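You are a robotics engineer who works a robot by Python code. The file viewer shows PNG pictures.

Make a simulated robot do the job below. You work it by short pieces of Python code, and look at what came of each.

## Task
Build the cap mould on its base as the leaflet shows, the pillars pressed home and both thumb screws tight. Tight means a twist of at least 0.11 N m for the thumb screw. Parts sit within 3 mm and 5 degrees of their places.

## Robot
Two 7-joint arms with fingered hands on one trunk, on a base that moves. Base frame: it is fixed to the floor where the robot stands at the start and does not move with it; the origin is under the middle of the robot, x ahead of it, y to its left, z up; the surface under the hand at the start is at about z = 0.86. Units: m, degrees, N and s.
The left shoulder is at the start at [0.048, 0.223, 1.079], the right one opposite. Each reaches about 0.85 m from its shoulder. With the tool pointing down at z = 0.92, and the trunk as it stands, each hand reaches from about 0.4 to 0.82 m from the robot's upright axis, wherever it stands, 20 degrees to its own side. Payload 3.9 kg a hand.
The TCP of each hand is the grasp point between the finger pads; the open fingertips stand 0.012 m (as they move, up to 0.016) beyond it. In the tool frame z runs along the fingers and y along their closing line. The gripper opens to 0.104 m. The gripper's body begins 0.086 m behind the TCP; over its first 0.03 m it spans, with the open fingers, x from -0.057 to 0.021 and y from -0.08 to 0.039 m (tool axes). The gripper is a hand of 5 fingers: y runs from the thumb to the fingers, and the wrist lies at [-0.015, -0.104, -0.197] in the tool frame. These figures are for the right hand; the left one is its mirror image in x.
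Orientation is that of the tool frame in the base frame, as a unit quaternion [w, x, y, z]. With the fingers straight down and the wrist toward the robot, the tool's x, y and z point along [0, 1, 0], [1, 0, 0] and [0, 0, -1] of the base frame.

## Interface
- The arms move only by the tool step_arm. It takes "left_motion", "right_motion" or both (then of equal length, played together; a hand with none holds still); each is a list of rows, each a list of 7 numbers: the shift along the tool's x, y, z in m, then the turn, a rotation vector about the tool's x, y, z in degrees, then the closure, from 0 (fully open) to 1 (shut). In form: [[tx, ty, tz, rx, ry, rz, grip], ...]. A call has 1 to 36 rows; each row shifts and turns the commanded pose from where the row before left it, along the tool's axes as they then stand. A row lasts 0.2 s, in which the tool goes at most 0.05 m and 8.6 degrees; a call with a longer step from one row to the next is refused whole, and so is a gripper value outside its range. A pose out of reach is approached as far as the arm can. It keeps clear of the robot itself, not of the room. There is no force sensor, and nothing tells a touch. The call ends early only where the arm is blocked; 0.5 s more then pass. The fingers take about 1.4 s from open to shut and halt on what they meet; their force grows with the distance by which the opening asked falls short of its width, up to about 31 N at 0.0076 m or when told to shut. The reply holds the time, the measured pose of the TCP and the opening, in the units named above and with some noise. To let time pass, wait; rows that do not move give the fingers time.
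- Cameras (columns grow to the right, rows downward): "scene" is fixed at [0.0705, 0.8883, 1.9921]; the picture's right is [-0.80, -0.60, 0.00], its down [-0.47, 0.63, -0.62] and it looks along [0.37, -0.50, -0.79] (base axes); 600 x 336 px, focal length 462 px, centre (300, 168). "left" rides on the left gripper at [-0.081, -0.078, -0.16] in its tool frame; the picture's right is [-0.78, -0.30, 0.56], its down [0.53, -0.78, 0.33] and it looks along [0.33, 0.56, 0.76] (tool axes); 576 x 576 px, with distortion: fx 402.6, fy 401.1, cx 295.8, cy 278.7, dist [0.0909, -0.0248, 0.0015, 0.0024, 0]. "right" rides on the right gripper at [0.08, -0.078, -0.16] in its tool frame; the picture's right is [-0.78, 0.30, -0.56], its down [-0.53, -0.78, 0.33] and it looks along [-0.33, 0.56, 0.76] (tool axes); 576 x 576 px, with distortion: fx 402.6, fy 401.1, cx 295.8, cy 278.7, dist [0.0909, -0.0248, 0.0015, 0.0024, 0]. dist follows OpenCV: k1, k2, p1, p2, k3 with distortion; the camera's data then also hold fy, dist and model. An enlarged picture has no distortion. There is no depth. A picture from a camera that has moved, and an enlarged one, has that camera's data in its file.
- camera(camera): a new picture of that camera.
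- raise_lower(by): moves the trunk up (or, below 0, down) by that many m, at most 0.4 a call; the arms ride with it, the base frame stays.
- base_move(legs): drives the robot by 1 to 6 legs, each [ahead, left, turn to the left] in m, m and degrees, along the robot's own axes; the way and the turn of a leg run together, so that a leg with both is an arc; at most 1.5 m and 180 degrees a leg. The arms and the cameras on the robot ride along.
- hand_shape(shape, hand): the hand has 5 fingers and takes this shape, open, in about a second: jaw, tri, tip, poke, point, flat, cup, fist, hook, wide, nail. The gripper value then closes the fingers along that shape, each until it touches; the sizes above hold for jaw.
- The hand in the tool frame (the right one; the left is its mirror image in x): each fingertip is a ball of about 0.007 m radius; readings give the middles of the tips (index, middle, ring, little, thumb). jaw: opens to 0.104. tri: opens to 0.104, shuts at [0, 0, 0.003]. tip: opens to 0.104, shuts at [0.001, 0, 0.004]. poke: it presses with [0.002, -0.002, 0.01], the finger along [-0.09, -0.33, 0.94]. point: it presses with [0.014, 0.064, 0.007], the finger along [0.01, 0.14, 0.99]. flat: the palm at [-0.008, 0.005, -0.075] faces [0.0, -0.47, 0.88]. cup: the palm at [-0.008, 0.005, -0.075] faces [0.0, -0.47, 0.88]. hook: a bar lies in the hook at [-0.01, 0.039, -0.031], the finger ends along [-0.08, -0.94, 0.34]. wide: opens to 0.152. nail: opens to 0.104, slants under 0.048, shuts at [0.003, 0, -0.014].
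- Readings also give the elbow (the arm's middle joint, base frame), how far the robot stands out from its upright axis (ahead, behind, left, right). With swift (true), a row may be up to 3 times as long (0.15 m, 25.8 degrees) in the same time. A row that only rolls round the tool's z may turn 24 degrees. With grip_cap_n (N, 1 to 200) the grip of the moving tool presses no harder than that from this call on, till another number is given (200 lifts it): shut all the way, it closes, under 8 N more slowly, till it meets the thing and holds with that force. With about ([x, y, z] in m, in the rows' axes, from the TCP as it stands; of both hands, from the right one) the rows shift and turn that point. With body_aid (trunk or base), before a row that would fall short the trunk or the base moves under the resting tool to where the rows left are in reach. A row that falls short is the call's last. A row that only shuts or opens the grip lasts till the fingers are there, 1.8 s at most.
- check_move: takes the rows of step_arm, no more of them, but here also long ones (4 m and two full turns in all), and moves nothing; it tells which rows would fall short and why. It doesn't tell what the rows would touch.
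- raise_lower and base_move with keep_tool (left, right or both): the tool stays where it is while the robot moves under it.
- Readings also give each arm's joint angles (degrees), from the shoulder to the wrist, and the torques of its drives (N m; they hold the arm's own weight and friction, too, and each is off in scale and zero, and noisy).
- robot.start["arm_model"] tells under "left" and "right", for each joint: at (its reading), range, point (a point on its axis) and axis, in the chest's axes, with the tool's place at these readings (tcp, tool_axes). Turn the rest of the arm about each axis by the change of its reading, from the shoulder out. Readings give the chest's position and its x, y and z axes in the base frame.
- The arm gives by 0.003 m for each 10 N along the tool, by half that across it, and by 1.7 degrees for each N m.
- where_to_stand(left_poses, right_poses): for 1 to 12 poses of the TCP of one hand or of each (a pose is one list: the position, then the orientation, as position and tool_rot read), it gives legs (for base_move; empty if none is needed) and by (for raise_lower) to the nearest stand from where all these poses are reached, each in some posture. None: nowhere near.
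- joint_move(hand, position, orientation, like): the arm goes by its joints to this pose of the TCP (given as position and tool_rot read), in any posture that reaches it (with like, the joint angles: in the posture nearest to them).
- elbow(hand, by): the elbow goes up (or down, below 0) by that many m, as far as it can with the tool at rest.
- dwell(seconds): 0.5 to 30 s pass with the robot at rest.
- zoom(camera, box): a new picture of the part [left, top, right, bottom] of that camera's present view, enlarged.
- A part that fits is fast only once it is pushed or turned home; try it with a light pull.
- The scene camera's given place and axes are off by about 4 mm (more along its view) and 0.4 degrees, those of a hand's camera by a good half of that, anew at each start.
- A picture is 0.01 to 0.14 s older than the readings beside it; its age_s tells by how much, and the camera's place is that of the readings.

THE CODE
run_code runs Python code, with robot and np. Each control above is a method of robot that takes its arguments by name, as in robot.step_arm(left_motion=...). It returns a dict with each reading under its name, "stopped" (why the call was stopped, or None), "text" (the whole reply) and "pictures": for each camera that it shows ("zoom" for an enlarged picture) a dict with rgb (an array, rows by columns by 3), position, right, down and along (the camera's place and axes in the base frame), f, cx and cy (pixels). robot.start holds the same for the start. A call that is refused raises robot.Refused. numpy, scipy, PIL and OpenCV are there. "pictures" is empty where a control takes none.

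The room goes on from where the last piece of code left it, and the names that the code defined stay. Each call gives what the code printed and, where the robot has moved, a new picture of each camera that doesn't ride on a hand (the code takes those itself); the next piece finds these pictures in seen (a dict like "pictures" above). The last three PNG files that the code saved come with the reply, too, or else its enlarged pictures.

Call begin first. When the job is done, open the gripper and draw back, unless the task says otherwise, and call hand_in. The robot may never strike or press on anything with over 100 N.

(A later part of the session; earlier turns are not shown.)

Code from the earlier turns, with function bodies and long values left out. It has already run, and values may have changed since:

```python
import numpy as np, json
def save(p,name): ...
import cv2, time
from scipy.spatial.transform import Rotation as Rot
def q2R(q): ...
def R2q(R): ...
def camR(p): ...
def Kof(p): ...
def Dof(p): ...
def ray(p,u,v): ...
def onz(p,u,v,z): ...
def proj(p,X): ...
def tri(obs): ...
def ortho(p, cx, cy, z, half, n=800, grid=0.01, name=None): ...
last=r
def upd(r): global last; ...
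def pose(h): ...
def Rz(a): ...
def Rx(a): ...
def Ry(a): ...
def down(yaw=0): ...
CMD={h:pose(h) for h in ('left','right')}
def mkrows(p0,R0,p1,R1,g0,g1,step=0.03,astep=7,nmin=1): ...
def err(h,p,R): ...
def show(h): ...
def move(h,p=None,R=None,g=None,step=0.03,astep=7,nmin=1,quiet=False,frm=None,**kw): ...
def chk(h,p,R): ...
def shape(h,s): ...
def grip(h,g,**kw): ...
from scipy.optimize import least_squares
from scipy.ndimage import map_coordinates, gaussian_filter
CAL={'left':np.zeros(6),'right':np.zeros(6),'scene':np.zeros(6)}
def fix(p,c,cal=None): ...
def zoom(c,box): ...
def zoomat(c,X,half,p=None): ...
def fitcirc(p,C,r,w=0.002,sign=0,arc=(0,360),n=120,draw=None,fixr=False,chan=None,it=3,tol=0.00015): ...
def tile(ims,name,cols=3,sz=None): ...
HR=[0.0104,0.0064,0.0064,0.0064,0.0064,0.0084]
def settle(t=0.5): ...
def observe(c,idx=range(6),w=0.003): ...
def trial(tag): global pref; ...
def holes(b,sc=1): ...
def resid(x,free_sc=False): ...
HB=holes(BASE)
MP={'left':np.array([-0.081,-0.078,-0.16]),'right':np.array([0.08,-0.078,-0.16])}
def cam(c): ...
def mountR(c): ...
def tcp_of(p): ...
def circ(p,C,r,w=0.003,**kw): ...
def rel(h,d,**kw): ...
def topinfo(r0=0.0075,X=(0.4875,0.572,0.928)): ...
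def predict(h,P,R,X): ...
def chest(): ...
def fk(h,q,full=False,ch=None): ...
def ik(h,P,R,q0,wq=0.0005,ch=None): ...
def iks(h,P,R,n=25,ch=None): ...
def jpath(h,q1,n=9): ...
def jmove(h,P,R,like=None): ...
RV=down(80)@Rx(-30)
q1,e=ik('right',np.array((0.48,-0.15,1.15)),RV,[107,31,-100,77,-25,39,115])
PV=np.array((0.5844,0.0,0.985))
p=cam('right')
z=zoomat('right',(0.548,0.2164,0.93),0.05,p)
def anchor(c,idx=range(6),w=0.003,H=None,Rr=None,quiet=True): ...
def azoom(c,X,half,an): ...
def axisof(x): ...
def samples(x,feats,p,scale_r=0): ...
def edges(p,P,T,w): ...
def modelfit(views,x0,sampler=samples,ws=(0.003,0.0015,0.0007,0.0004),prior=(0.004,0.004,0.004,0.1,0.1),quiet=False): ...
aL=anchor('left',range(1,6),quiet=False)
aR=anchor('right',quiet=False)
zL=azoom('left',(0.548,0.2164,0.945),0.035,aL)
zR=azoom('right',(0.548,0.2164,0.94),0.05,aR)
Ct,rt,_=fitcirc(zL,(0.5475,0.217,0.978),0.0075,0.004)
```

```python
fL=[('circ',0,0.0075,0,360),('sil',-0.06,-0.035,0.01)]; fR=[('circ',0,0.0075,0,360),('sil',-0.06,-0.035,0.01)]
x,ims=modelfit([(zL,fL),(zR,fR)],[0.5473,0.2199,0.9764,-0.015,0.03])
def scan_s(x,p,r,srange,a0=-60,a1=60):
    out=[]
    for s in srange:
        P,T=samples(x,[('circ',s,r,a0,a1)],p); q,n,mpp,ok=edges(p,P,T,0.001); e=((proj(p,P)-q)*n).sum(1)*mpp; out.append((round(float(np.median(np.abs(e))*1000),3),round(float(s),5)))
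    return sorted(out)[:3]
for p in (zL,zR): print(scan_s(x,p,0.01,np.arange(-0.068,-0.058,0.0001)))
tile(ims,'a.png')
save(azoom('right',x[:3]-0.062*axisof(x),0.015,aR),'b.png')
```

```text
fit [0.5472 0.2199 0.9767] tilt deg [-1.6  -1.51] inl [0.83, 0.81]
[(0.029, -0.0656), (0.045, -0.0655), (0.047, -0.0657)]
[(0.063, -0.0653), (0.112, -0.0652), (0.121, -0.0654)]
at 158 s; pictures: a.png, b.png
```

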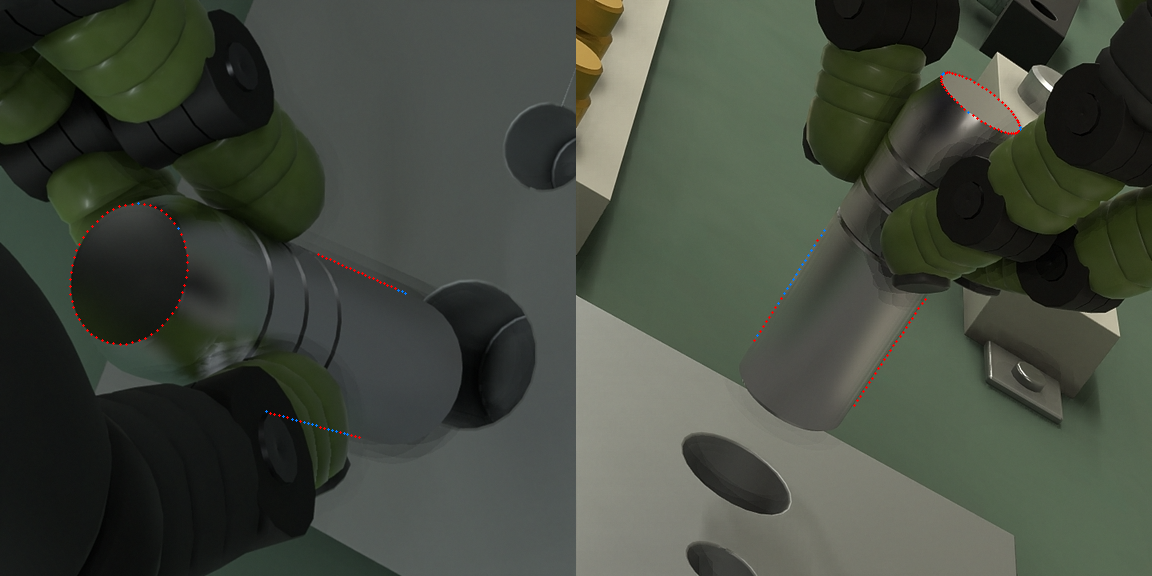

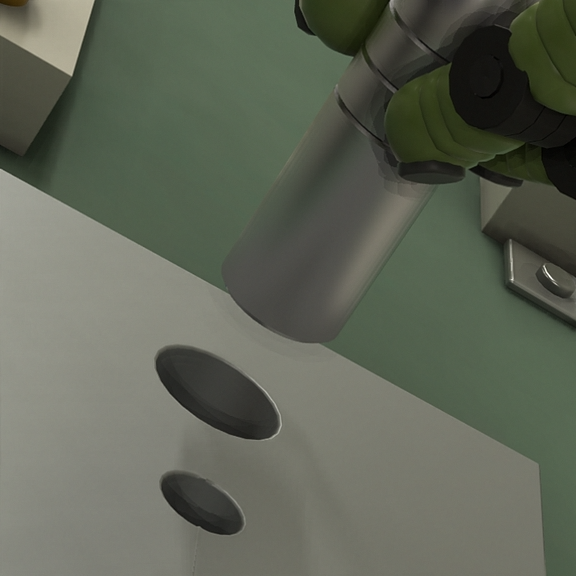

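```python
def correct(h,foot,ax,target,rot=True,step=0.004,dyaw=0,quiet=True):
    v=np.cross(ax,[0,0,1.]); dR=Rz(dyaw)@(Rot.from_rotvec(v).as_matrix() if rot else np.eye(3))
    p,R=CMD[h]; pn=np.array(target)+dR@(p-foot)
    move(h,pn,dR@R,step=step,astep=2,quiet=quiet); settle()
    return dR
def pillar_model(r,L=0.0655):
    return ([('circ',0,r-0.0025,0,360),('sil',-L+0.001,-0.04,r),('circ',-L,r,-70,70)],)*2
def meas_pin(x0,model,L,idxL,idxR,half=(0.035,0.05),ws=(0.002,0.001,0.0005),name='a.png',tgt=None):
    aL=anchor('left',idxL); aR=anchor('right',idxR); mid=np.array(x0[:3])-axisof(x0)*L/2
    zL=azoom('left',mid,half[0],aL); zR=azoom('right',mid,half[1],aR)
    x,ims=modelfit([(zL,model[0]),(zR,model[1])],x0,ws=ws); foot=x[:3]-L*axisof(x)
    if tgt is not None: print('   foot-target mm',((foot-tgt)*1000).round(2))
    if name: tile(ims,name)
    return x,foot
LP=0.067
foot=x[:3]-LP*axisof(x); tgt=HB[0]+[0,0,0.006]
correct('left',foot,axisof(x),tgt)
x,foot=meas_pin(np.r_[tgt+[0,0,LP],0,0],pillar_model(0.01),LP,range(1,6),range(1,6),tgt=HB[0])
tgt=HB[0]+[0,0,0.002]; correct('left',foot,axisof(x),tgt)
x,foot=meas_pin(np.r_[tgt+[0,0,LP],0,0],pillar_model(0.01),LP,range(1,6),range(1,6),tgt=HB[0],name='b.png')
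```

```text
fit [0.5483 0.2157 0.968 ] tilt deg [0.1  0.15] inl [0.77, 0.73]
   foot-target mm [ 0.1  -0.88  6.2 ]
fit [0.5484 0.2166 0.9642] tilt deg [0.11 0.17] inl [0.79, 0.79]
   foot-target mm [0.18 0.02 2.46]
at 160 s; pictures: scene, a.png, b.png
```

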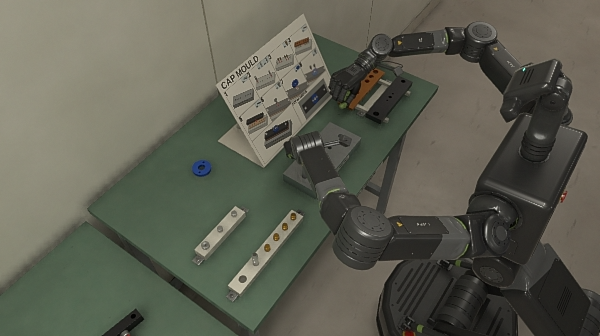

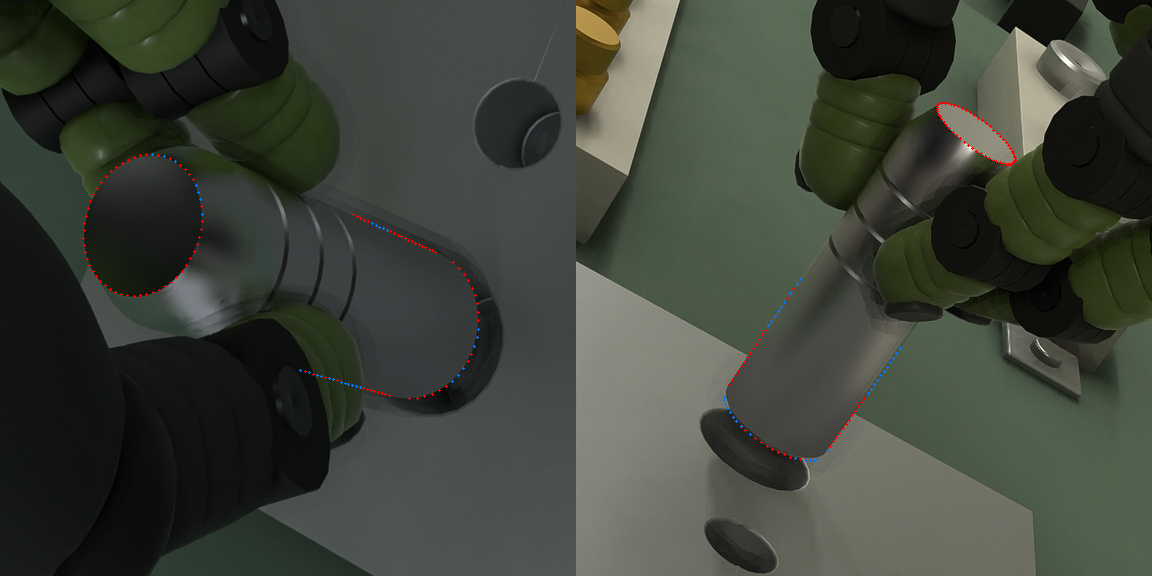

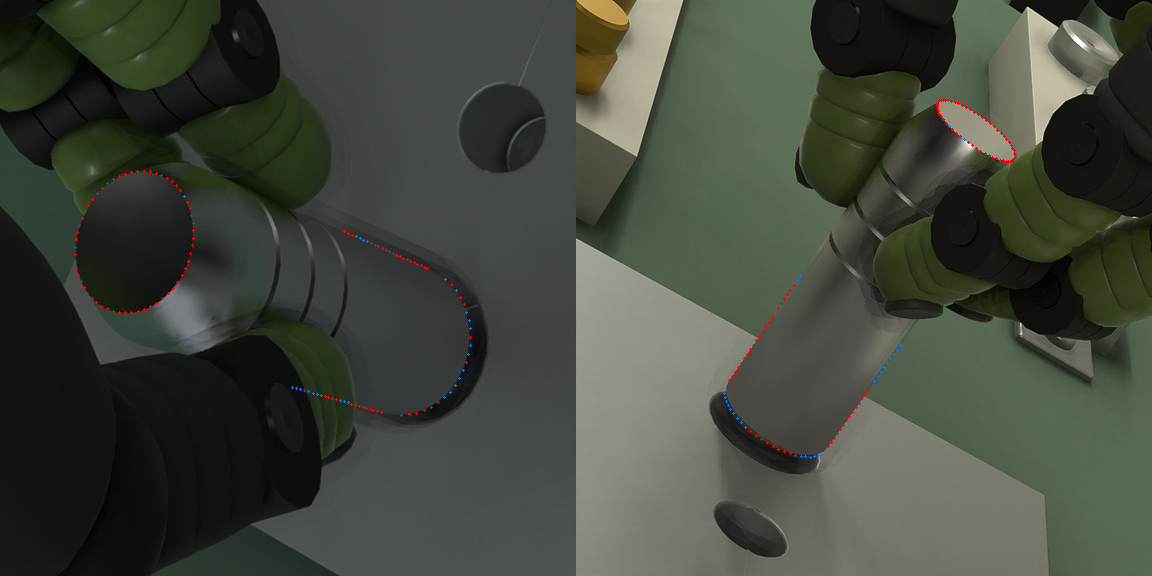

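```python
def pm_in(r,top): 
    vis=top-0.8948-0.001
    return ([('circ',0,r-0.0025,0,360),('sil',-vis,-min(0.038,vis-0.004),r)],)*2
def jz(h): return fk(h,last[h+'_joint angles'])[0]
for dz in (0.005,0.005,0.005,0.003,0.003):
    rel('left',(0,0,-dz),step=0.002,quiet=True); settle()
    x0=x.copy(); x0[2]-=dz
    x,foot=meas_pin(x0,pm_in(0.01,x0[2]),LP,range(1,6),range(1,6),tgt=HB[0],ws=(0.003,0.001,0.0005))
    print('   cmd z %.4f fk'%CMD['left'][0][2],jz('left'),'torq',last['left_joint torques'],last['left_fingertips'][4])
    if x[2]-x0[2]>0.0015: break
```

```text
fit [0.549  0.2162 0.959 ] tilt deg [0.96 0.09] inl [0.84, 0.94]
   foot-target mm [-0.21 -0.31 -2.78]
   cmd z 0.9439 fk [0.5491 0.212  0.9441] torq [14.88, 4.28, 6.71, -3.49, 0.12, 0.91, 0.03] [0.0005, -0.0166, 0.0029]
fit [0.549  0.2172 0.953 ] tilt deg [1.21 1.88] inl [0.75, 0.73]
   foot-target mm [-0.49 -1.38 -8.75]
   cmd z 0.9389 fk [0.5492 0.2124 0.9384] torq [14.71, 4.52, 6.4, -3.13, 0.12, 0.83, 0.0] [0.0005, -0.0166, 0.0029]
fit [0.5491 0.217  0.9481] tilt deg [1.24 1.9 ] inl [0.77, 0.74]
   foot-target mm [ -0.42  -1.63 -13.63]
   cmd z 0.9339 fk [0.5489 0.2126 0.9333] torq [14.83, 3.89, 6.34, -3.47, 0.03, 0.9, -0.01] [0.0005, -0.0166, 0.0029]
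fit [0.5497 0.2174 0.9455] tilt deg [1.78 2.24] inl [0.79, 0.81]
   foot-target mm [ -0.49  -1.63 -16.21]
   cmd z 0.9309 fk [0.5492 0.2132 0.93  ] torq [14.89, 4.41, 6.44, -3.09, 0.05, 0.93, 0.03] [0.0005, -0.0166, 0.0029]
fit [0.5494 0.2169 0.9425] tilt deg [1.5  1.87] inl [0.81, 0.74]
   foot-target mm [ -0.47  -1.71 -19.22]
   cmd z 0.9279 fk [0.5491 0.2116 0.9279] torq [14.65, 3.9, 6.39, -3.47, 0.04, 0.9, 0.0] [0.0005, -0.0166, 0.0029]
at 167 s; pictures: scene, a.png
```

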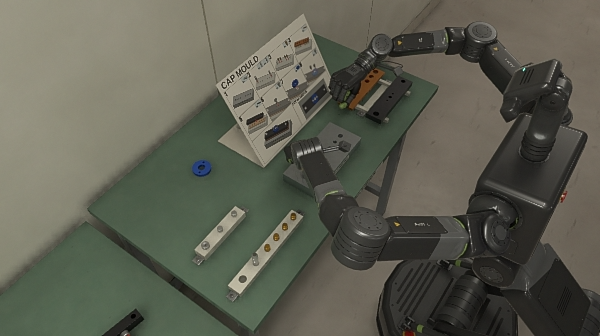

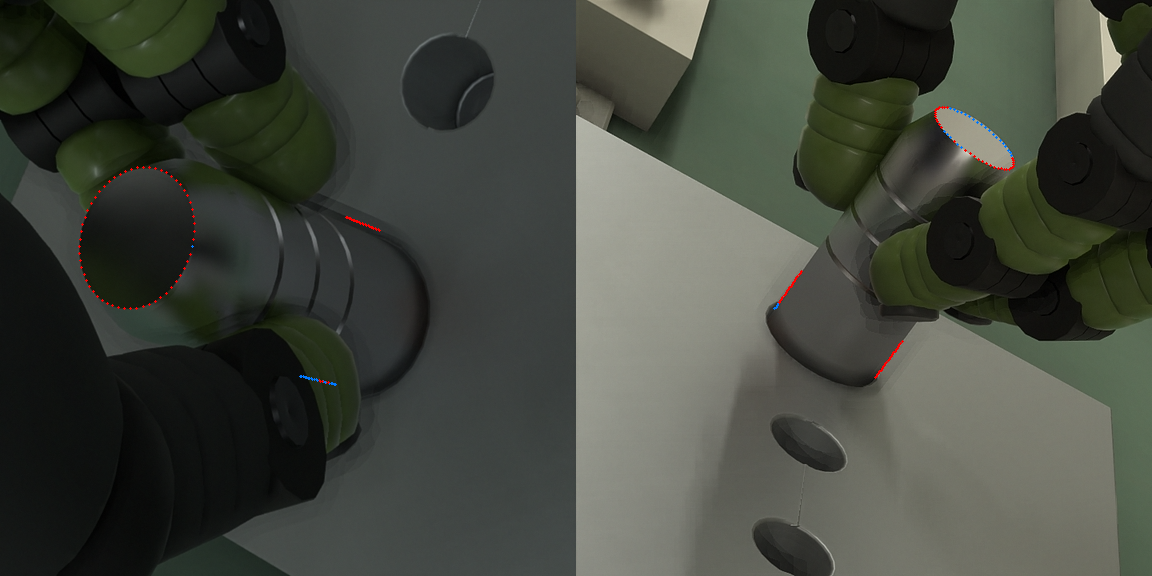

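```python
def meas_top(x0,r,idxL=range(1,6),idxR=range(1,6),name='a.png',half=0.025):
    aL=anchor('left',idxL); aR=anchor('right',idxR); X=np.array(x0[:3])
    zL=azoom('left',X-[0,0,0.012],half,aL); zR=azoom('right',X-[0,0,0.012],half*1.4,aR)
    f=[('circ',0,r,0,360)]
    x,ims=modelfit([(zL,f),(zR,f)],x0,ws=(0.003,0.001,0.0005),prior=(0.004,0.004,0.004,0.02,0.02))
    if name: tile(ims,name)
    return x
rel('left',(-0.0008,-0.0003,0),quiet=True)
for dz in (0.002,0.002,0.002,0.002,0.002):
    rel('left',(0,0,-dz),step=0.001,quiet=True); settle()
    x0=x.copy(); x0[2]-=dz; x0[3:]=0
    x=meas_top(x0,0.0075)
    print('   cmd z %.4f fk'%CMD['left'][0][2],jz('left'),'torq',last['left_joint torques'],last['left_fingertips'][4])
    if x[2]-x0[2]>0.0013: break
```

```text
fit [0.5483 0.2168 0.9399] tilt deg [0.37 0.14] inl [0.98, 0.98]
   cmd z 0.9259 fk [0.5483 0.2122 0.9248] torq [14.86, 4.65, 6.4, -2.93, 0.06, 0.81, 0.06] [0.0005, -0.0166, 0.0029]
fit [0.5488 0.2169 0.9379] tilt deg [0.71 0.5 ] inl [0.95, 0.97]
   cmd z 0.9239 fk [0.5491 0.2126 0.9237] torq [14.46, 4.22, 6.63, -3.32, 0.09, 0.84, 0.04] [0.0005, -0.0166, 0.0029]
fit [0.5483 0.2162 0.9361] tilt deg [ 0.16 -0.14] inl [0.95, 0.95]
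   cmd z 0.9219 fk [0.5484 0.2118 0.9214] torq [14.7, 4.33, 6.31, -3.05, 0.11, 0.86, 0.0] [0.0005, -0.0166, 0.0029]
fit [0.548  0.2163 0.9349] tilt deg [-0.06 -0.34] inl [0.85, 0.98]
   cmd z 0.9199 fk [0.5477 0.2116 0.9201] torq [13.83, 3.82, 5.62, -2.59, 0.01, 0.75, -0.03] [0.0006, -0.0168, 0.0029]
fit [0.5484 0.2163 0.935 ] tilt deg [ 0.27 -0.2 ] inl [0.95, 0.98]
   cmd z 0.9179 fk [0.5482 0.2114 0.9208] torq [11.75, 4.77, 4.72, -2.56, -0.07, 0.54, -0.01] [0.0006, -0.0168, 0.0029]
at 174 s; pictures: scene, a.png
```

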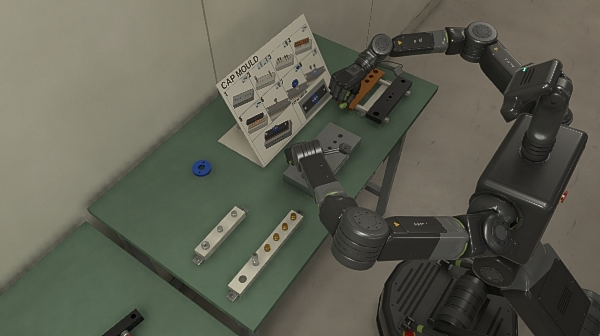

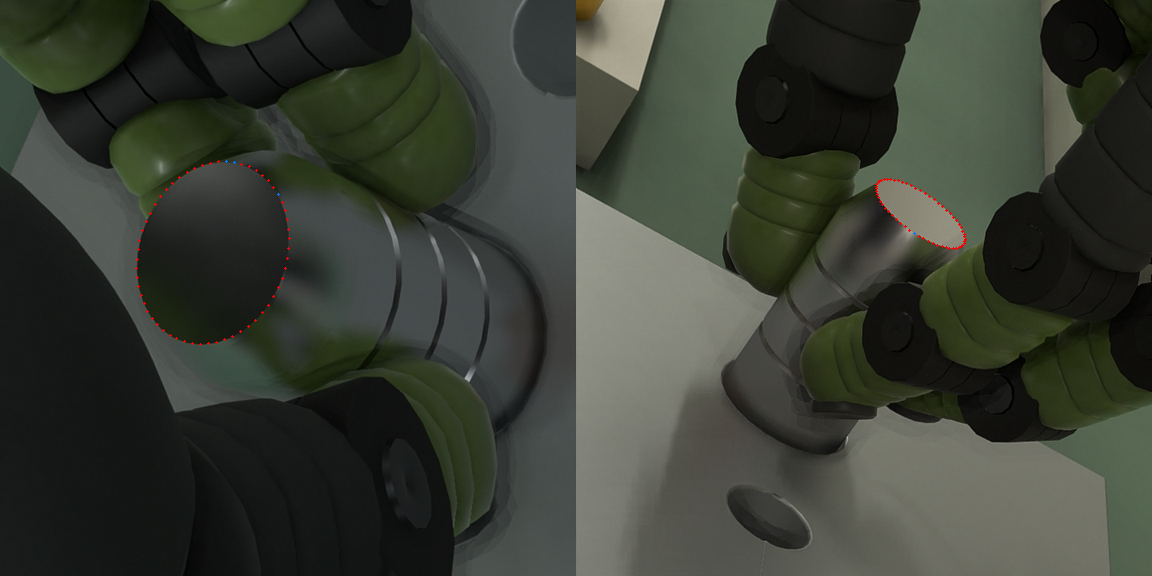

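```python
rel('left',(0,0,0.003),quiet=True); grip('left',0.6); rel('left',(0,0,0.05),step=0.015); settle()
x[3:]=0; x=meas_top(x,0.0075)
shape('left','poke'); grip('left',1.0,grip_cap_n=200); settle()
p=cam('left'); q=cam('right'); tile([p,q],'b.png')
def force(h,t0):
    q=np.array(last[h+'_joint angles']); P,R,pts=fk(h,q,True); J=np.zeros((7,3))
    for i in range(7):
        d=q.copy(); d[i]+=0.01; J[i]=(fk(h,d)[0]-P)/np.radians(0.01)
    dt=np.array(last[h+'_joint torques'])-t0
    return np.linalg.lstsq(J,-dt,rcond=None)[0]
def tq(h): return np.array(last[h+'_joint torques'])
```

```text
grip 0.6 gap 0.04 [[-0.009, 0.0286, 0.004], [0.01, 0.0278, 0.0046], [0.0245, -0.0075, -0.0556], [0.0356, -0.0082, -0.0619], [0.0013, -0.0295, 0.0037]]
left p [0.5487 0.2141 0.9705] err mm [-0.3  0.  -0.4] deg [-0.13  0.08  0.16] gap 0.04 J [-42.1, 130.9, 49.5, 96.9, 119.8, -43.4, -5.6]
fit [0.5478 0.2164 0.935 ] tilt deg [ 0.03 -0.12] inl [0.92, 0.98]
poke [[-0.0021, 0.0063, 0.005], [0.0089, -0.004, -0.0444], [0.0253, -0.0072, -0.053], [0.0384, -0.0084, -0.0567], [-0.0113, 0.0008, -0.0388]] 0.0
grip 1.0 gap 0.0 [[-0.0013, 0.0001, 0.003], [0.0097, -0.0038, -0.0472], [0.0251, -0.0073, -0.0558], [0.0369, -0.0094, -0.0626], [-0.0059, -0.0024, -0.0409]]
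at 180 s; pictures: scene, a.png, b.png
```

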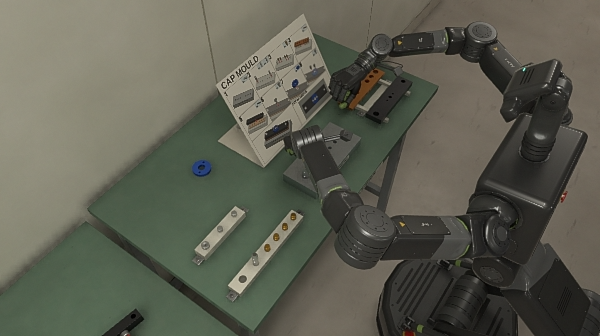

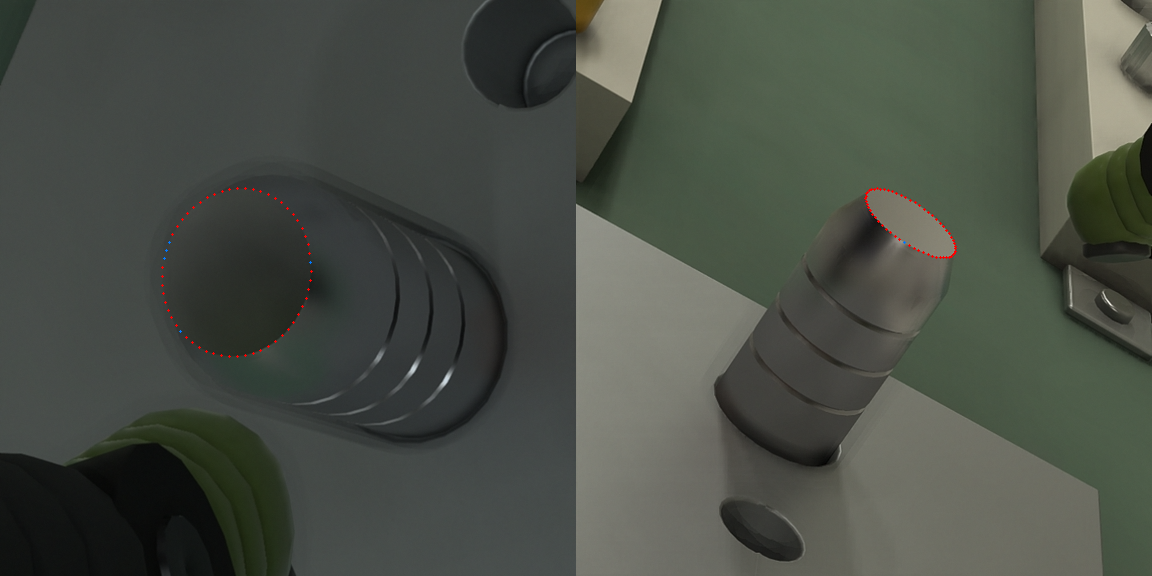

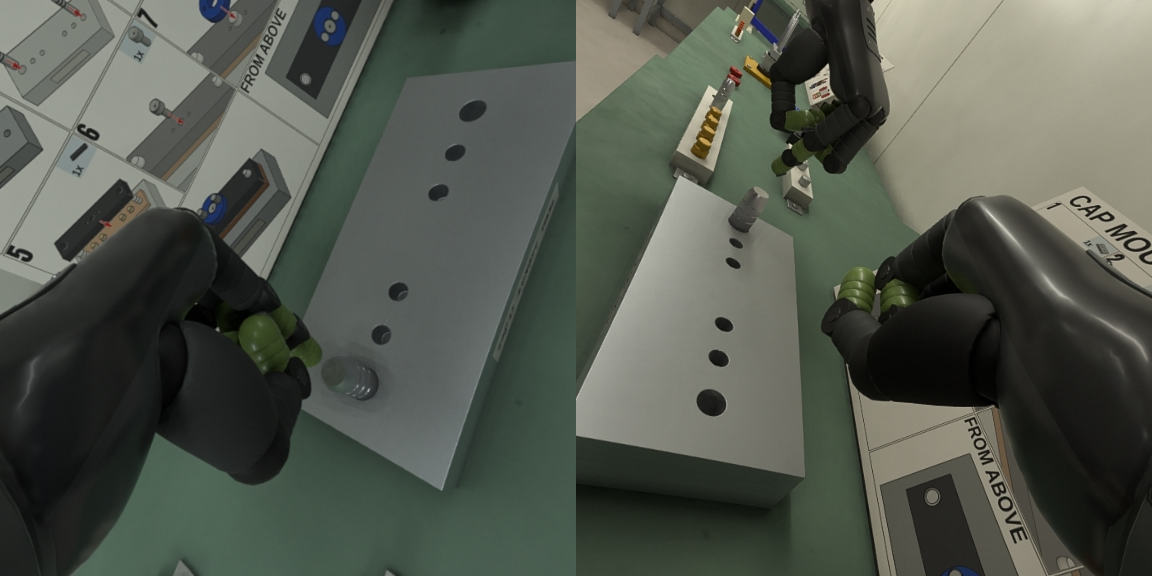

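```python
R=down(-40); tip=np.array(last['left_fingertips'][0])
P=np.array([0.5481,0.2164,0.935+0.007])-R@tip
move('left',P+[0.001,0.001,0.012],R,step=0.01); move('left',P+[0.001,0.001,0.003],R,step=0.003); settle(); t0=tq('left')
aR=anchor('right',range(1,6)); 
gro=[('circ',-0.0175,0.01,-70,70)]
ims=[azoom('right',(0.548,0.2164,0.93),0.03,aR)]
for k in range(4):
    rel('left',(0,0,-0.003),step=0.001,quiet=True); settle()
    print('cmd',CMD['left'][0],'fk',jz('left'),'F',force('left',t0).round(1),last['left_fingertips'][0])
    aR=anchor('right',range(1,6)); ims.append(azoom('right',(0.548,0.2164,0.93),0.03,aR))
tile(ims,'a.png',3,450)
```

```text
left p [0.5491 0.2188 0.9565] err mm [-0.8  0.3 -0.5] deg [0.11 0.3  0.05] gap 0.0 J [-41.8, 130.9, 47.5, 98.7, 116.3, -40.8, -3.9]
left p [0.5502 0.2203 0.9471] err mm [ 0.3  1.8 -0.9] deg [0.11 0.3  0.05] gap 0.0 J [-42.7, 130.8, 47.0, 99.0, 115.6, -39.6, -3.8]
cmd [0.5499 0.2185 0.945 ] fk [0.549  0.2163 0.9474] F [ 0.8 -0.3  5.5] [-0.0013, 0.0001, 0.003]
cmd [0.5499 0.2185 0.942 ] fk [0.5495 0.2163 0.9467] F [0.7 1.3 9.9] [-0.0034, -0.0009, 0.002]
cmd [0.5499 0.2185 0.939 ] fk [0.5506 0.2151 0.9486] F [-0.6  2.1 14. ] [-0.0025, -0.0005, 0.0026]
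cmd [0.5499 0.2185 0.936 ] fk [0.5518 0.2149 0.9487] F [-1.5  3.3 20.5] [-0.0031, -0.0012, 0.0018]
at 188 s; pictures: scene, a.png
```

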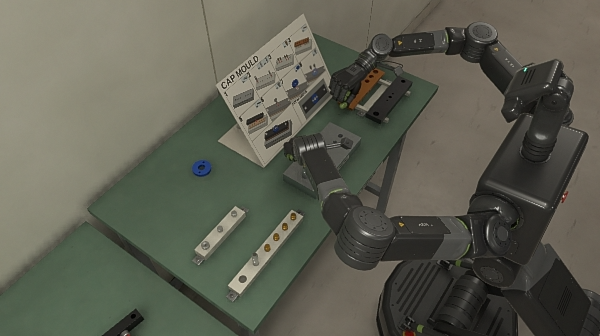

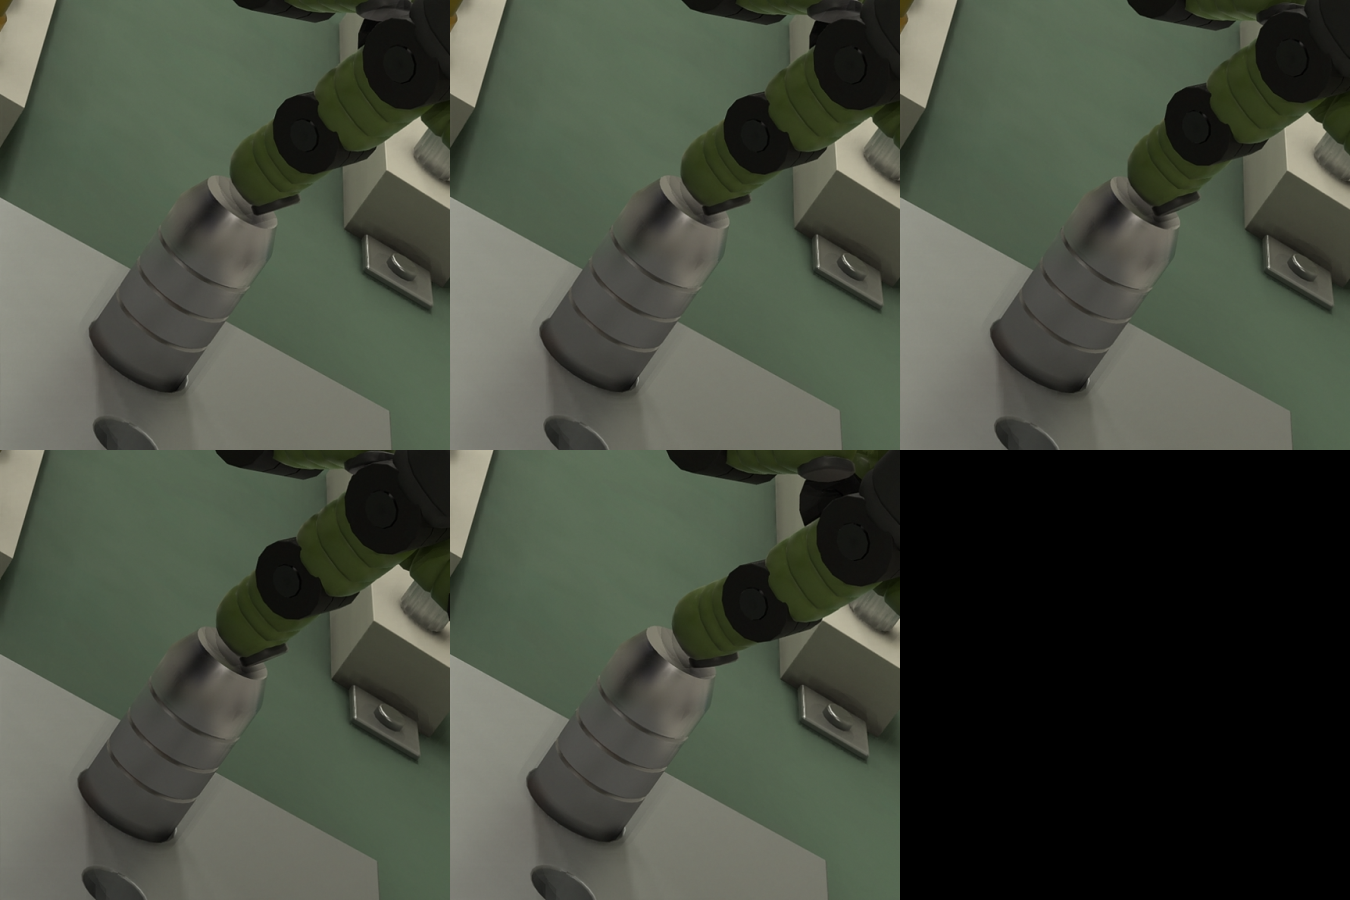

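```python
rel('left',(0,0,0.024),step=0.006); settle(); grip('left',1.0); 
def align(a,b):
    a=np.array(a,float)/np.linalg.norm(a); b=np.array(b,float)/np.linalg.norm(b); v=np.cross(a,b); return Rot.from_rotvec(v/np.linalg.norm(v)*np.arccos(a@b)).as_matrix()
Rp=down(-40)@align([0.05,-0.27,0.96],[0,0,1]); print(Rp@[0.09,-0.33,0.94])
tip=np.array(last['left_fingertips'][0]); P=np.array([0.5481,0.2164,0.935+0.008])-Rp@tip
print(chk('left',P-[0,0,0.02],Rp)[:150])
move('left',P+[0.0005,0.0005,0.015],Rp,step=0.01,astep=4); move('left',P+[0.0005,0.0005,0.004],step=0.003); settle(); t0=tq('left')
aR=anchor('right',range(1,6)); ims=[azoom('right',(0.548,0.2164,0.94),0.04,aR)]
for k in range(5):
    rel('left',(0,0,-0.004),step=0.001,quiet=True); settle(); F=force('left',t0)
    print('cmd',CMD['left'][0],'fk',jz('left'),'F',F.round(1),last['left_fingertips'][0])
    aR=anchor('right',range(1,6)); ims.append(azoom('right',(0.548,0.2164,0.94),0.04,aR))
    if F[2]>40: break
tile(ims,'a.png',3,450)
```

```text
left p [0.5492 0.2183 0.9586] err mm [-0.7 -0.2 -1.4] deg [0.01 0.26 0.05] gap 0.0 J [-41.6, 130.8, 47.6, 98.6, 116.5, -41.2, -4.0]
grip 1.0 gap 0.0 [[-0.0015, 0.0002, 0.0025], [0.0097, -0.0038, -0.0472], [0.0251, -0.0073, -0.0558], [0.0369, -0.0094, -0.0626], [-0.0059, -0.0024, -0.0409]]
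[-0.0221  0.0715 -0.9975]
every row is in reach
left fingertips at the last pose, as now bent (base frame): [[0.546, 0.216, 0.921], [0.542, 0.237, 0.968], [0.548, 0.253, 0.975]
left p [0.5481 0.2195 0.9593] err mm [-0.9  0.8 -1. ] deg [ 0.04 -0.25  0.11] gap 0.0 J [-44.3, 119.5, 49.1, 105.7, 114.5, -26.6, -7.8]
left p [0.5472 0.2192 0.9493] err mm [-1.8  0.5  0. ] deg [ 0.09 -0.1   0.09] gap 0.0 J [-45.3, 119.6, 48.4, 106.1, 113.6, -25.1, -7.6]
cmd [0.549  0.2187 0.9453] fk [0.5473 0.2165 0.9466] F [-0.8 -0.4  2.9] [-0.0015, 0.0002, 0.0025]
cmd [0.549  0.2187 0.9413] fk [0.5477 0.2162 0.9486] F [-0.9 -0.2  8.4] [-0.0015, 0.0002, 0.0025]
cmd [0.549  0.2187 0.9373] fk [0.5478 0.217  0.9474] F [-3.   2.9 16.3] [-0.0022, 0.0008, 0.0032]
cmd [0.549  0.2187 0.9333] fk [0.5488 0.2174 0.9465] F [-2.1  1.5 20.6] [-0.0018, -0.0001, 0.0032]
cmd [0.549  0.2187 0.9293] fk [0.5475 0.2177 0.9465] F [-4.5  2.8 27.6] [-0.0018, -0.0001, 0.0032]
at 202 s; pictures: scene, a.png
```

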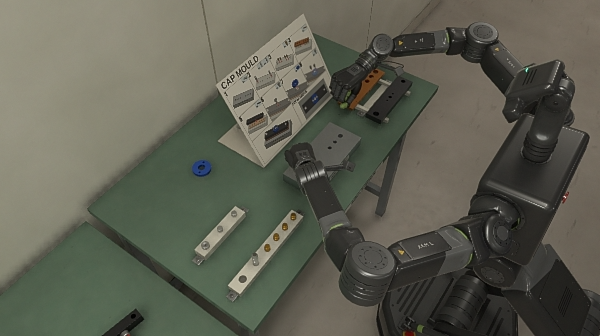

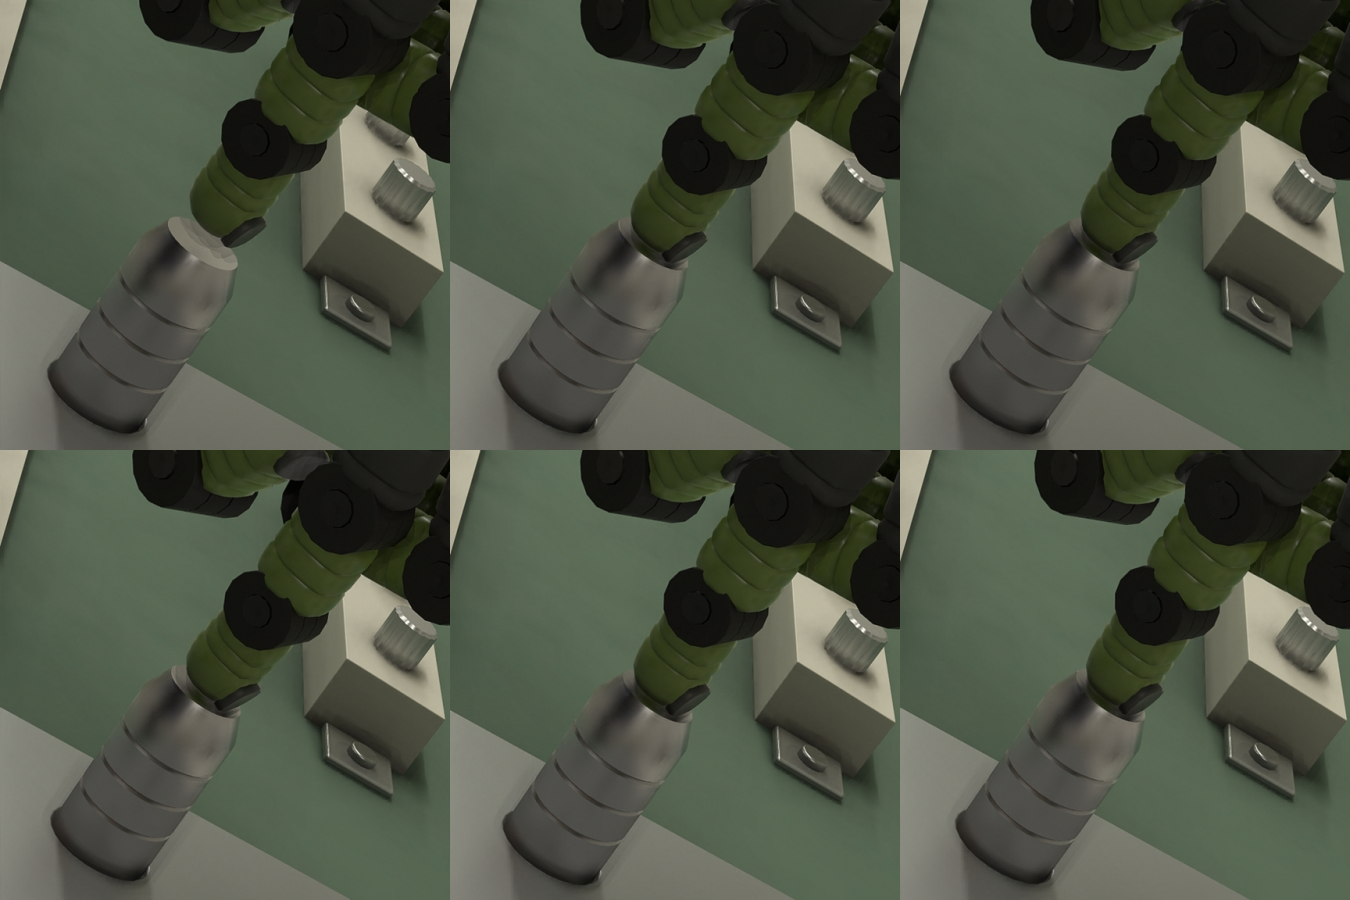

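```python
print(last['chest position'],last['chest axes'],last['robot x, y, heading']); print(t0,tq('left'))
def groove_z(z,c=(0.5481,0.2164),r=0.01,lo=0.897,hi=0.925):
    zs=np.arange(lo,hi,0.00005); xx=np.r_[c,0,0,0]; img=gaussian_filter(np.asarray(z['rgb'],float).sum(2),0.8); prof=[]
    for s in zs:
        P,_=samples(np.r_[c,s,0,0],[('circ',0,r,-50,50)],z); uv=proj(z,P); prof.append(map_coordinates(img,[uv[:,1],uv[:,0]],order=1).mean())
    prof=np.array(prof); hp=prof-gaussian_filter(prof,20)
    from scipy.signal import find_peaks
    pk,_=find_peaks(-hp,distance=60,height=0.4*(-hp).max()); return (zs[pk]*1000).round(2)
for z in ims: print(groove_z(z))
```

```text
[0.0068, 0.0013, 1.0818] [[0.9913, 0.0001, -0.1319], [-0.0001, 1.0, -0.0004], [0.1319, 0.0004, 0.9913]] [-0.0014, -0.0009, 0.1]
[12.51  5.64  6.16 -2.53  0.03  0.94 -0.03] [-1.7   5.89 -3.88 -0.02 -0.87 -2.11 -0.45]
[905.85 913.9  921.85]
[905.85 913.9  921.85]
[905.85 913.9  921.85]
[905.85 913.85 921.85]
[905.85 913.85 921.85]
[905.8 913.8 921.8]
at 202 s; pictures: none, as the robot has not moved
```

```python
for k in range(3):
    rel('left',(0,0,-0.003),step=0.001,quiet=True); settle(); F=force('left',t0)
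    aR=anchor('right',range(1,6)); z=azoom('right',(0.548,0.2164,0.93),0.04,aR)
    print('cmd',CMD['left'][0],'fk',jz('left'),'F',F.round(1),last['left_fingertips'][0],groove_z(z))
    if F[2]>40: break
save(z,'a.png')
move('left',(0.549,0.2187,0.965),step=0.005); settle()
aR=anchor('right',range(1,6)); z=azoom('right',(0.548,0.2164,0.93),0.04,aR); print(groove_z(z))
```

```text
cmd [0.549  0.2187 0.9263] fk [0.5475 0.217  0.9472] F [-5.4  3.6 33.2] [-0.0021, 0.0012, 0.003] [905.85 913.8  921.8 ]
cmd [0.549  0.2187 0.9233] fk [0.5503 0.2155 0.9461] F [-2.9  2.2 37.5] [-0.0023, -0.0028, 0.0021] [905.8 913.8 921.8]
cmd [0.549  0.2187 0.9203] fk [0.5513 0.2151 0.9464] F [-0.2  0.5 40.6] [-0.0033, -0.0039, 0.0019] [905.85 913.8  921.8 ]
left p [0.5489 0.2186 0.9626] err mm [-0.1 -0.1 -2.4] deg [ 0.09 -0.1   0.09] gap 0.0 J [-44.0, 119.5, 49.2, 105.6, 114.8, -27.1, -7.9]
[905.85 913.85 921.8 ]
at 210 s; pictures: scene, a.png
```

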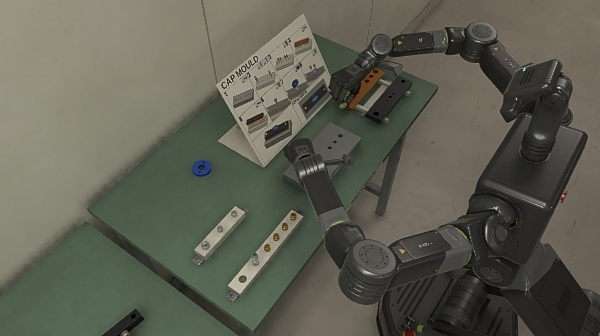

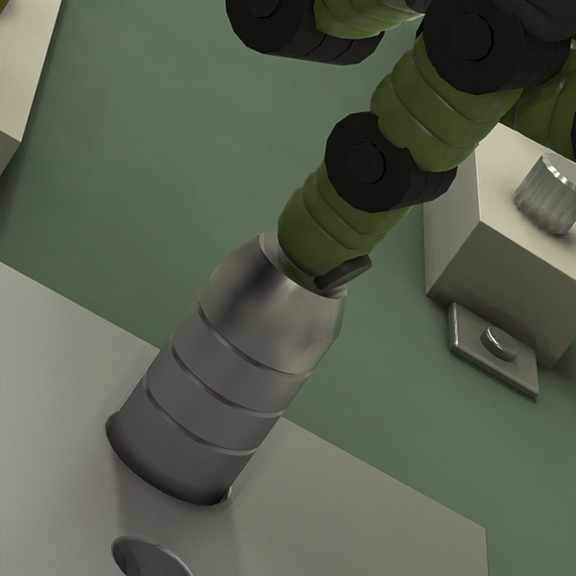

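```python
move('left',(0.5495,0.2165,0.98),down(-40),step=0.01,astep=4); shape('left','tri'); grip('left',0.58)
move('left',(0.5497,0.2158,0.92),step=0.01); settle(); 
grip('left',1.0,grip_cap_n=10); settle(); t0=tq('left')
for k in range(3):
    rel('left',(0,0,0.0015),step=0.001,quiet=True); settle(); F=force('left',t0)
    aR=anchor('right',range(1,6)); z=azoom('right',(0.548,0.2164,0.92),0.04,aR)
    print('cmd',CMD['left'][0],'fk',jz('left'),'F',F.round(1)); xx=meas_top(np.r_[0.548,0.2164,0.9352,0,0],0.0075)
rel('left',(0,0,-0.0045),step=0.002,quiet=True); grip('left',0.58); rel('left',(0,0,0.06),step=0.015)
```

```text
left p [0.5479 0.2176 0.977 ] err mm [-1.6  1.1 -3. ] deg [ 0.15 -0.06  0.05] gap 0.0 J [-40.0, 131.0, 48.5, 97.9, 117.8, -43.3, -4.4]
tri [[-0.0081, 0.057, 0.0036], [0.0089, 0.0523, 0.0039], [0.0251, -0.0073, -0.0558], [0.0369, -0.0094, -0.0626], [0.0003, -0.0563, 0.0033]] 0.0941
grip 0.58 gap 0.0432 [[-0.0084, 0.0282, 0.0043], [0.0097, 0.0294, 0.0047], [0.0251, -0.007, -0.0551], [0.0357, -0.0092, -0.0618], [0.0003, -0.0285, 0.0031]]
left p [0.5488 0.2188 0.9172] err mm [-0.9  3.  -2.8] deg [ 0.1  -0.21  0.05] gap 0.0436 J [-45.0, 130.9, 45.0, 100.3, 112.8, -35.0, -2.5]
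grip 1.0 gap 0.0151 [[-0.0098, 0.0133, 0.0041], [0.0093, 0.0112, 0.0023], [0.0248, -0.0077, -0.061], [0.0361, -0.008, -0.0678], [-0.0002, -0.0165, 0.0024]]
cmd [0.5497 0.2158 0.9215] fk [0.549  0.2167 0.9196] F [ 1.1  0.8 -2.5]
fit [0.5481 0.2164 0.935 ] tilt deg [-0.16 -0.3 ] inl [0.95, 0.98]
cmd [0.5497 0.2158 0.923 ] fk [0.5492 0.2169 0.9201] F [ 0.9  1.2 -4.9]
fit [0.5481 0.2163 0.935 ] tilt deg [-0.15 -0.3 ] inl [0.93, 0.97]
cmd [0.5497 0.2158 0.9245] fk [0.549  0.2174 0.9211] F [-0.7  2.7 -4.6]
fit [0.5481 0.2164 0.935 ] tilt deg [-0.17 -0.29] inl [0.92, 0.97]
grip 0.58 gap 0.0434 [[-0.0086, 0.0291, 0.0038], [0.0072, 0.029, 0.0041], [0.0253, -0.0055, -0.0564], [0.037, -0.008, -0.0623], [0.0, -0.0299, 0.003]]
left p [0.5475 0.2171 0.9783] err mm [-2.2  1.3 -1.7] deg [ 0.26 -0.01  0.05] gap 0.0434 J [-39.9, 131.1, 48.5, 98.0, 117.9, -43.3, -4.3]
at 227 s; pictures: scene, a.png
```

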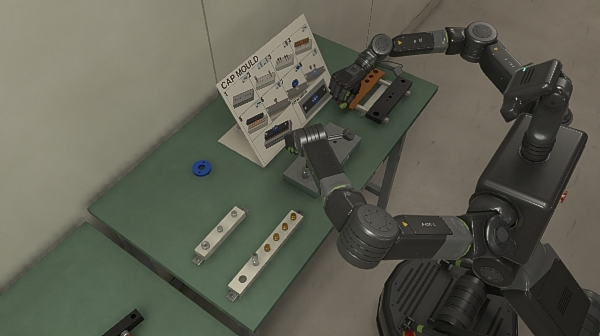

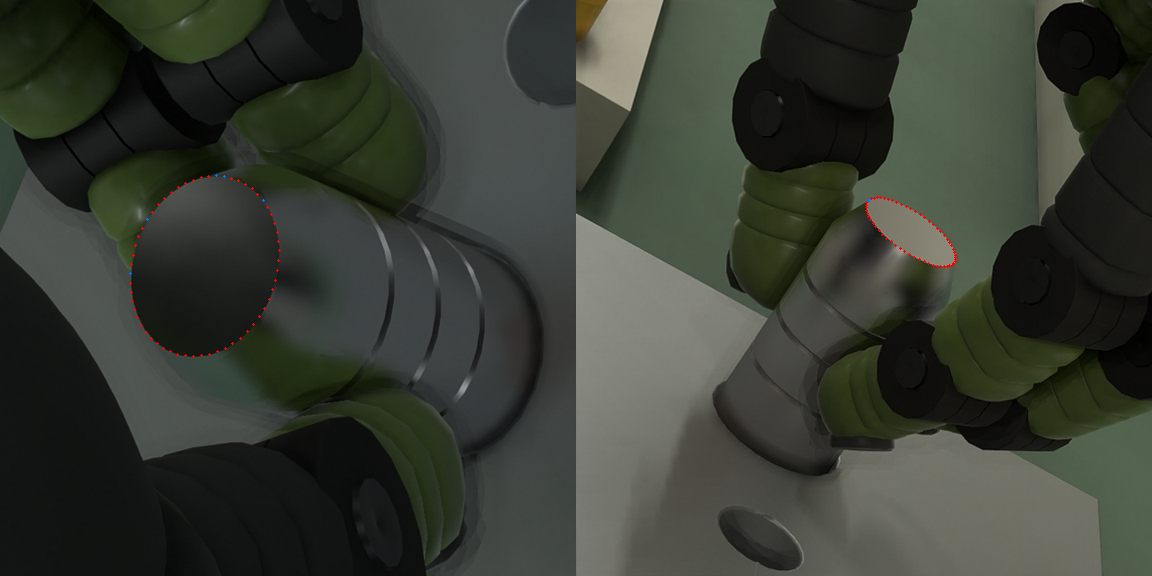

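```python
print(last['left_joint angles'])
for P,R in [((0.5545,0.0205,0.92),down(-40)),((0.5545,0.0205,0.92),down(-65)),((0.4887,0.5171,0.915),down(-20))]:
    print(P,chk('left',P,R)[:250])
    for o in iks('left',P,R,20): print('   ',o)
```

```text
[-39.9, 131.1, 48.5, 98.0, 117.9, -43.3, -4.3]
(0.5545, 0.0205, 0.92) left hand would fall short: row 3 (row 3: joint 1, 2 at its end (1 is at the shoulder); short by 0.031 m and 0.0 degrees; another posture of the arm reaches the last pose; with body_aid the robot looks for a place from which the rows are in reach)
le
    (48, [101.0, 30.0, -87.0, 96.0, 76.0, -61.0, 30.0], [0.34, 0.37, 1.09])
    (39, [85.0, 26.0, -65.0, 96.0, 65.0, -76.0, 24.0], [0.35, 0.35, 1.02])
    (19, [92.0, 29.0, -75.0, 96.0, -110.0, 69.0, -153.0], [0.35, 0.36, 1.05])
    (1, [58.0, -7.0, -15.0, 96.0, -158.0, 108.0, 171.0], [0.31, 0.18, 0.88])
    (1, [58.0, -7.0, -15.0, 96.0, -158.0, 108.0, 171.0], [0.31, 0.18, 0.88])
    (1, [57.0, -11.0, -11.0, 96.0, -163.0, 110.0, 167.0], [0.3, 0.16, 0.88])
    (1, [55.0, -22.0, -1.0, 96.0, 2.0, -112.0, -26.0], [0.29, 0.1, 0.89])
    (1, [55.0, -22.0, -1.0, 96.0, 2.0, -112.0, -26.0], [0.29, 0.1, 0.89])
(0.5545, 0.0205, 0.92) left hand would fall short: row 3 (row 3: joint 1, 2 at its end (1 is at the shoulder); short by 0.035 m and 4.0 degrees; another posture of the arm reaches the last pose; with body_aid the robot looks for a place from which the rows are in reach)
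le
    (52, [98.0, 29.0, -84.0, 86.0, 96.0, -60.0, -9.0], [0.34, 0.36, 1.08])
    (49, [92.0, 28.0, -74.0, 87.0, 89.0, -66.0, -8.0], [0.35, 0.36, 1.05])
    (12, [122.0, 25.0, -120.0, 86.0, -53.0, 38.0, 160.0], [0.33, 0.34, 1.19])
    (9, [68.0, 10.0, -32.0, 86.0, -122.0, 96.0, 163.0], [0.34, 0.27, 0.93])
    (3, [110.0, 29.0, -100.0, 86.0, -72.0, 50.0, 169.0], [0.34, 0.36, 1.13])
    (2, [81.0, 23.0, -56.0, 86.0, -102.0, 78.0, 170.0], [0.35, 0.34, 1.0])
    (1, [85.0, 26.0, -64.0, 86.0, -97.0, 73.0, 171.0], [0.35, 0.35, 1.02])
    (1, [61.0, -13.0, -4.0, 87.0, 27.0, -114.0, -37.0], [0.32, 0.15, 0.9])
(0.4887, 0.5171, 0.915) every row is in reach
left fingertips at the last pose, as now bent (base frame): [[0.512, 0.5, 0.909], [0.518, 0.516, 0.909], [0.49, 0.545, 0.969], [0.493, 0.556, 0.975], [0.459, 0.529, 0.91]]
    (45, [-14.0, 102.0, 16.0, 85.0, 118.0, -50.0, -28.0], [0.09, 0.54, 1.14])
    (31, [124.0, 8.0, 112.0, 85.0, 97.0, 81.0, 67.0], [0.34, 0.29, 1.21])
    (29, [-11.0, 118.0, -7.0, 85.0, -31.0, 38.0, 135.0], [0.12, 0.51, 1.22])
    (27, [131.0, 11.0, 120.0, 85.0, -92.0, -72.0, -113.0], [0.32, 0.3, 1.24])
    (24, [-11.0, 107.0, 6.0, 85.0, -54.0, 46.0, 148.0], [0.1, 0.53, 1.16])
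    (23, [-12.0, 124.0, -12.0, 85.0, -18.0, 35.0, 126.0], [0.13, 0.5, 1.24])
    (20, [-14.0, 127.0, -15.0, 85.0, -8.0, 34.0, 118.0], [0.14, 0.48, 1.25])
    (16, [38.0, 60.0, 8.0, 85.0, -108.0, 91.0, 156.0], [0.15, 0.51, 0.95])
    (15, [96.0, 85.0, -82.0, 85.0, -77.0, 62.0, 157.0], [0.1, 0.55, 1.08])
    (12, [-17.0, 135.0, -21.0, 85.0, 13.0, 35.0, 104.0], [0.16, 0.46, 1.27])
    (11, [145.0, 22.0, 136.0, 85.0, 67.0, 54.0, 72.0], [0.26, 0.36, 1.29])
    (11, [43.0, 48.0, 19.0, 85.0, 58.0, -104.0, -30.0], [0.19, 0.47, 0.91])
    (3, [152.0, 29.0, 144.0, 85.0, -127.0, -46.0, -102.0], [0.23, 0.39, 1.29])
    (1, [89.0, 6.0, 74.0, 85.0, 139.0, 114.0, 85.0], [0.37, 0.28, 1.03])
    (1, [50.0, 37.0, 29.0, 85.0, -139.0, 114.0, 141.0], [0.23, 0.43, 0.9])
    (1, [-25.0, 146.0, -31.0, 85.0, 42.0, 41.0, 84.0], [0.21, 0.41, 1.29])
at 227 s; pictures: scene
```

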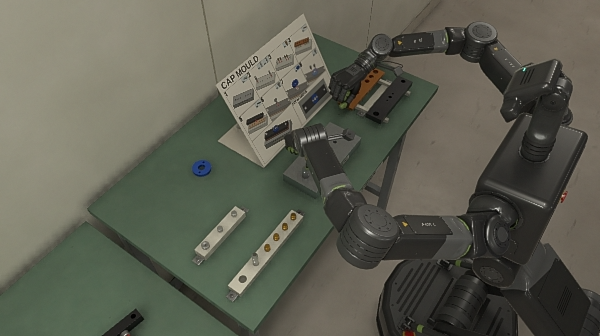

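```python
move('left',(0.53,0.3,1.05),down(-30),quiet=True)
move('left',(0.46,0.52,1.10),down(-10))
q=np.array(last['left_joint angles'])
q1,e=ik('left',CMD['left'][0],CMD['left'][1],[110,80,-80,q[3],q[4],q[5],q[6]]); print(q1,e); jpath('left',q1)
```

```text
left p [0.4584 0.5212 1.0993] err mm [-1.6  1.2 -0.7] deg [-0.32  0.03 -0.14] gap 0.0434 J [-6.6, 104.0, 39.6, 81.7, 106.9, -79.4, -8.4]
[120.9498  79.6528 -75.3338  81.4842  93.4576 -90.9757  -6.3726] 1.3932306060396033e-05
  tcp [0.46 0.52 1.1 ] cam [0.37 0.45 1.26] wrist [0.36 0.55 1.3 ] elbow [0.09 0.54 1.16]
  tcp [0.43 0.55 1.1 ] cam [0.35 0.48 1.26] wrist [0.33 0.58 1.29] elbow [0.07 0.54 1.15]
  tcp [0.42 0.57 1.08] cam [0.33 0.5  1.25] wrist [0.31 0.6  1.28] elbow [0.05 0.55 1.13]
  tcp [0.41 0.58 1.07] cam [0.33 0.51 1.24] wrist [0.31 0.61 1.26] elbow [0.05 0.55 1.11]
  tcp [0.42 0.57 1.06] cam [0.33 0.52 1.23] wrist [0.31 0.62 1.25] elbow [0.06 0.55 1.09]
  tcp [0.43 0.56 1.06] cam [0.34 0.51 1.22] wrist [0.32 0.61 1.25] elbow [0.07 0.55 1.09]
  tcp [0.44 0.55 1.06] cam [0.35 0.49 1.23] wrist [0.34 0.6  1.25] elbow [0.09 0.55 1.09]
  tcp [0.45 0.53 1.08] cam [0.36 0.47 1.24] wrist [0.35 0.58 1.27] elbow [0.11 0.54 1.09]
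  tcp [0.46 0.52 1.1 ] cam [0.37 0.45 1.26] wrist [0.36 0.55 1.3 ] elbow [0.12 0.54 1.11]
at 231 s; pictures: scene
```

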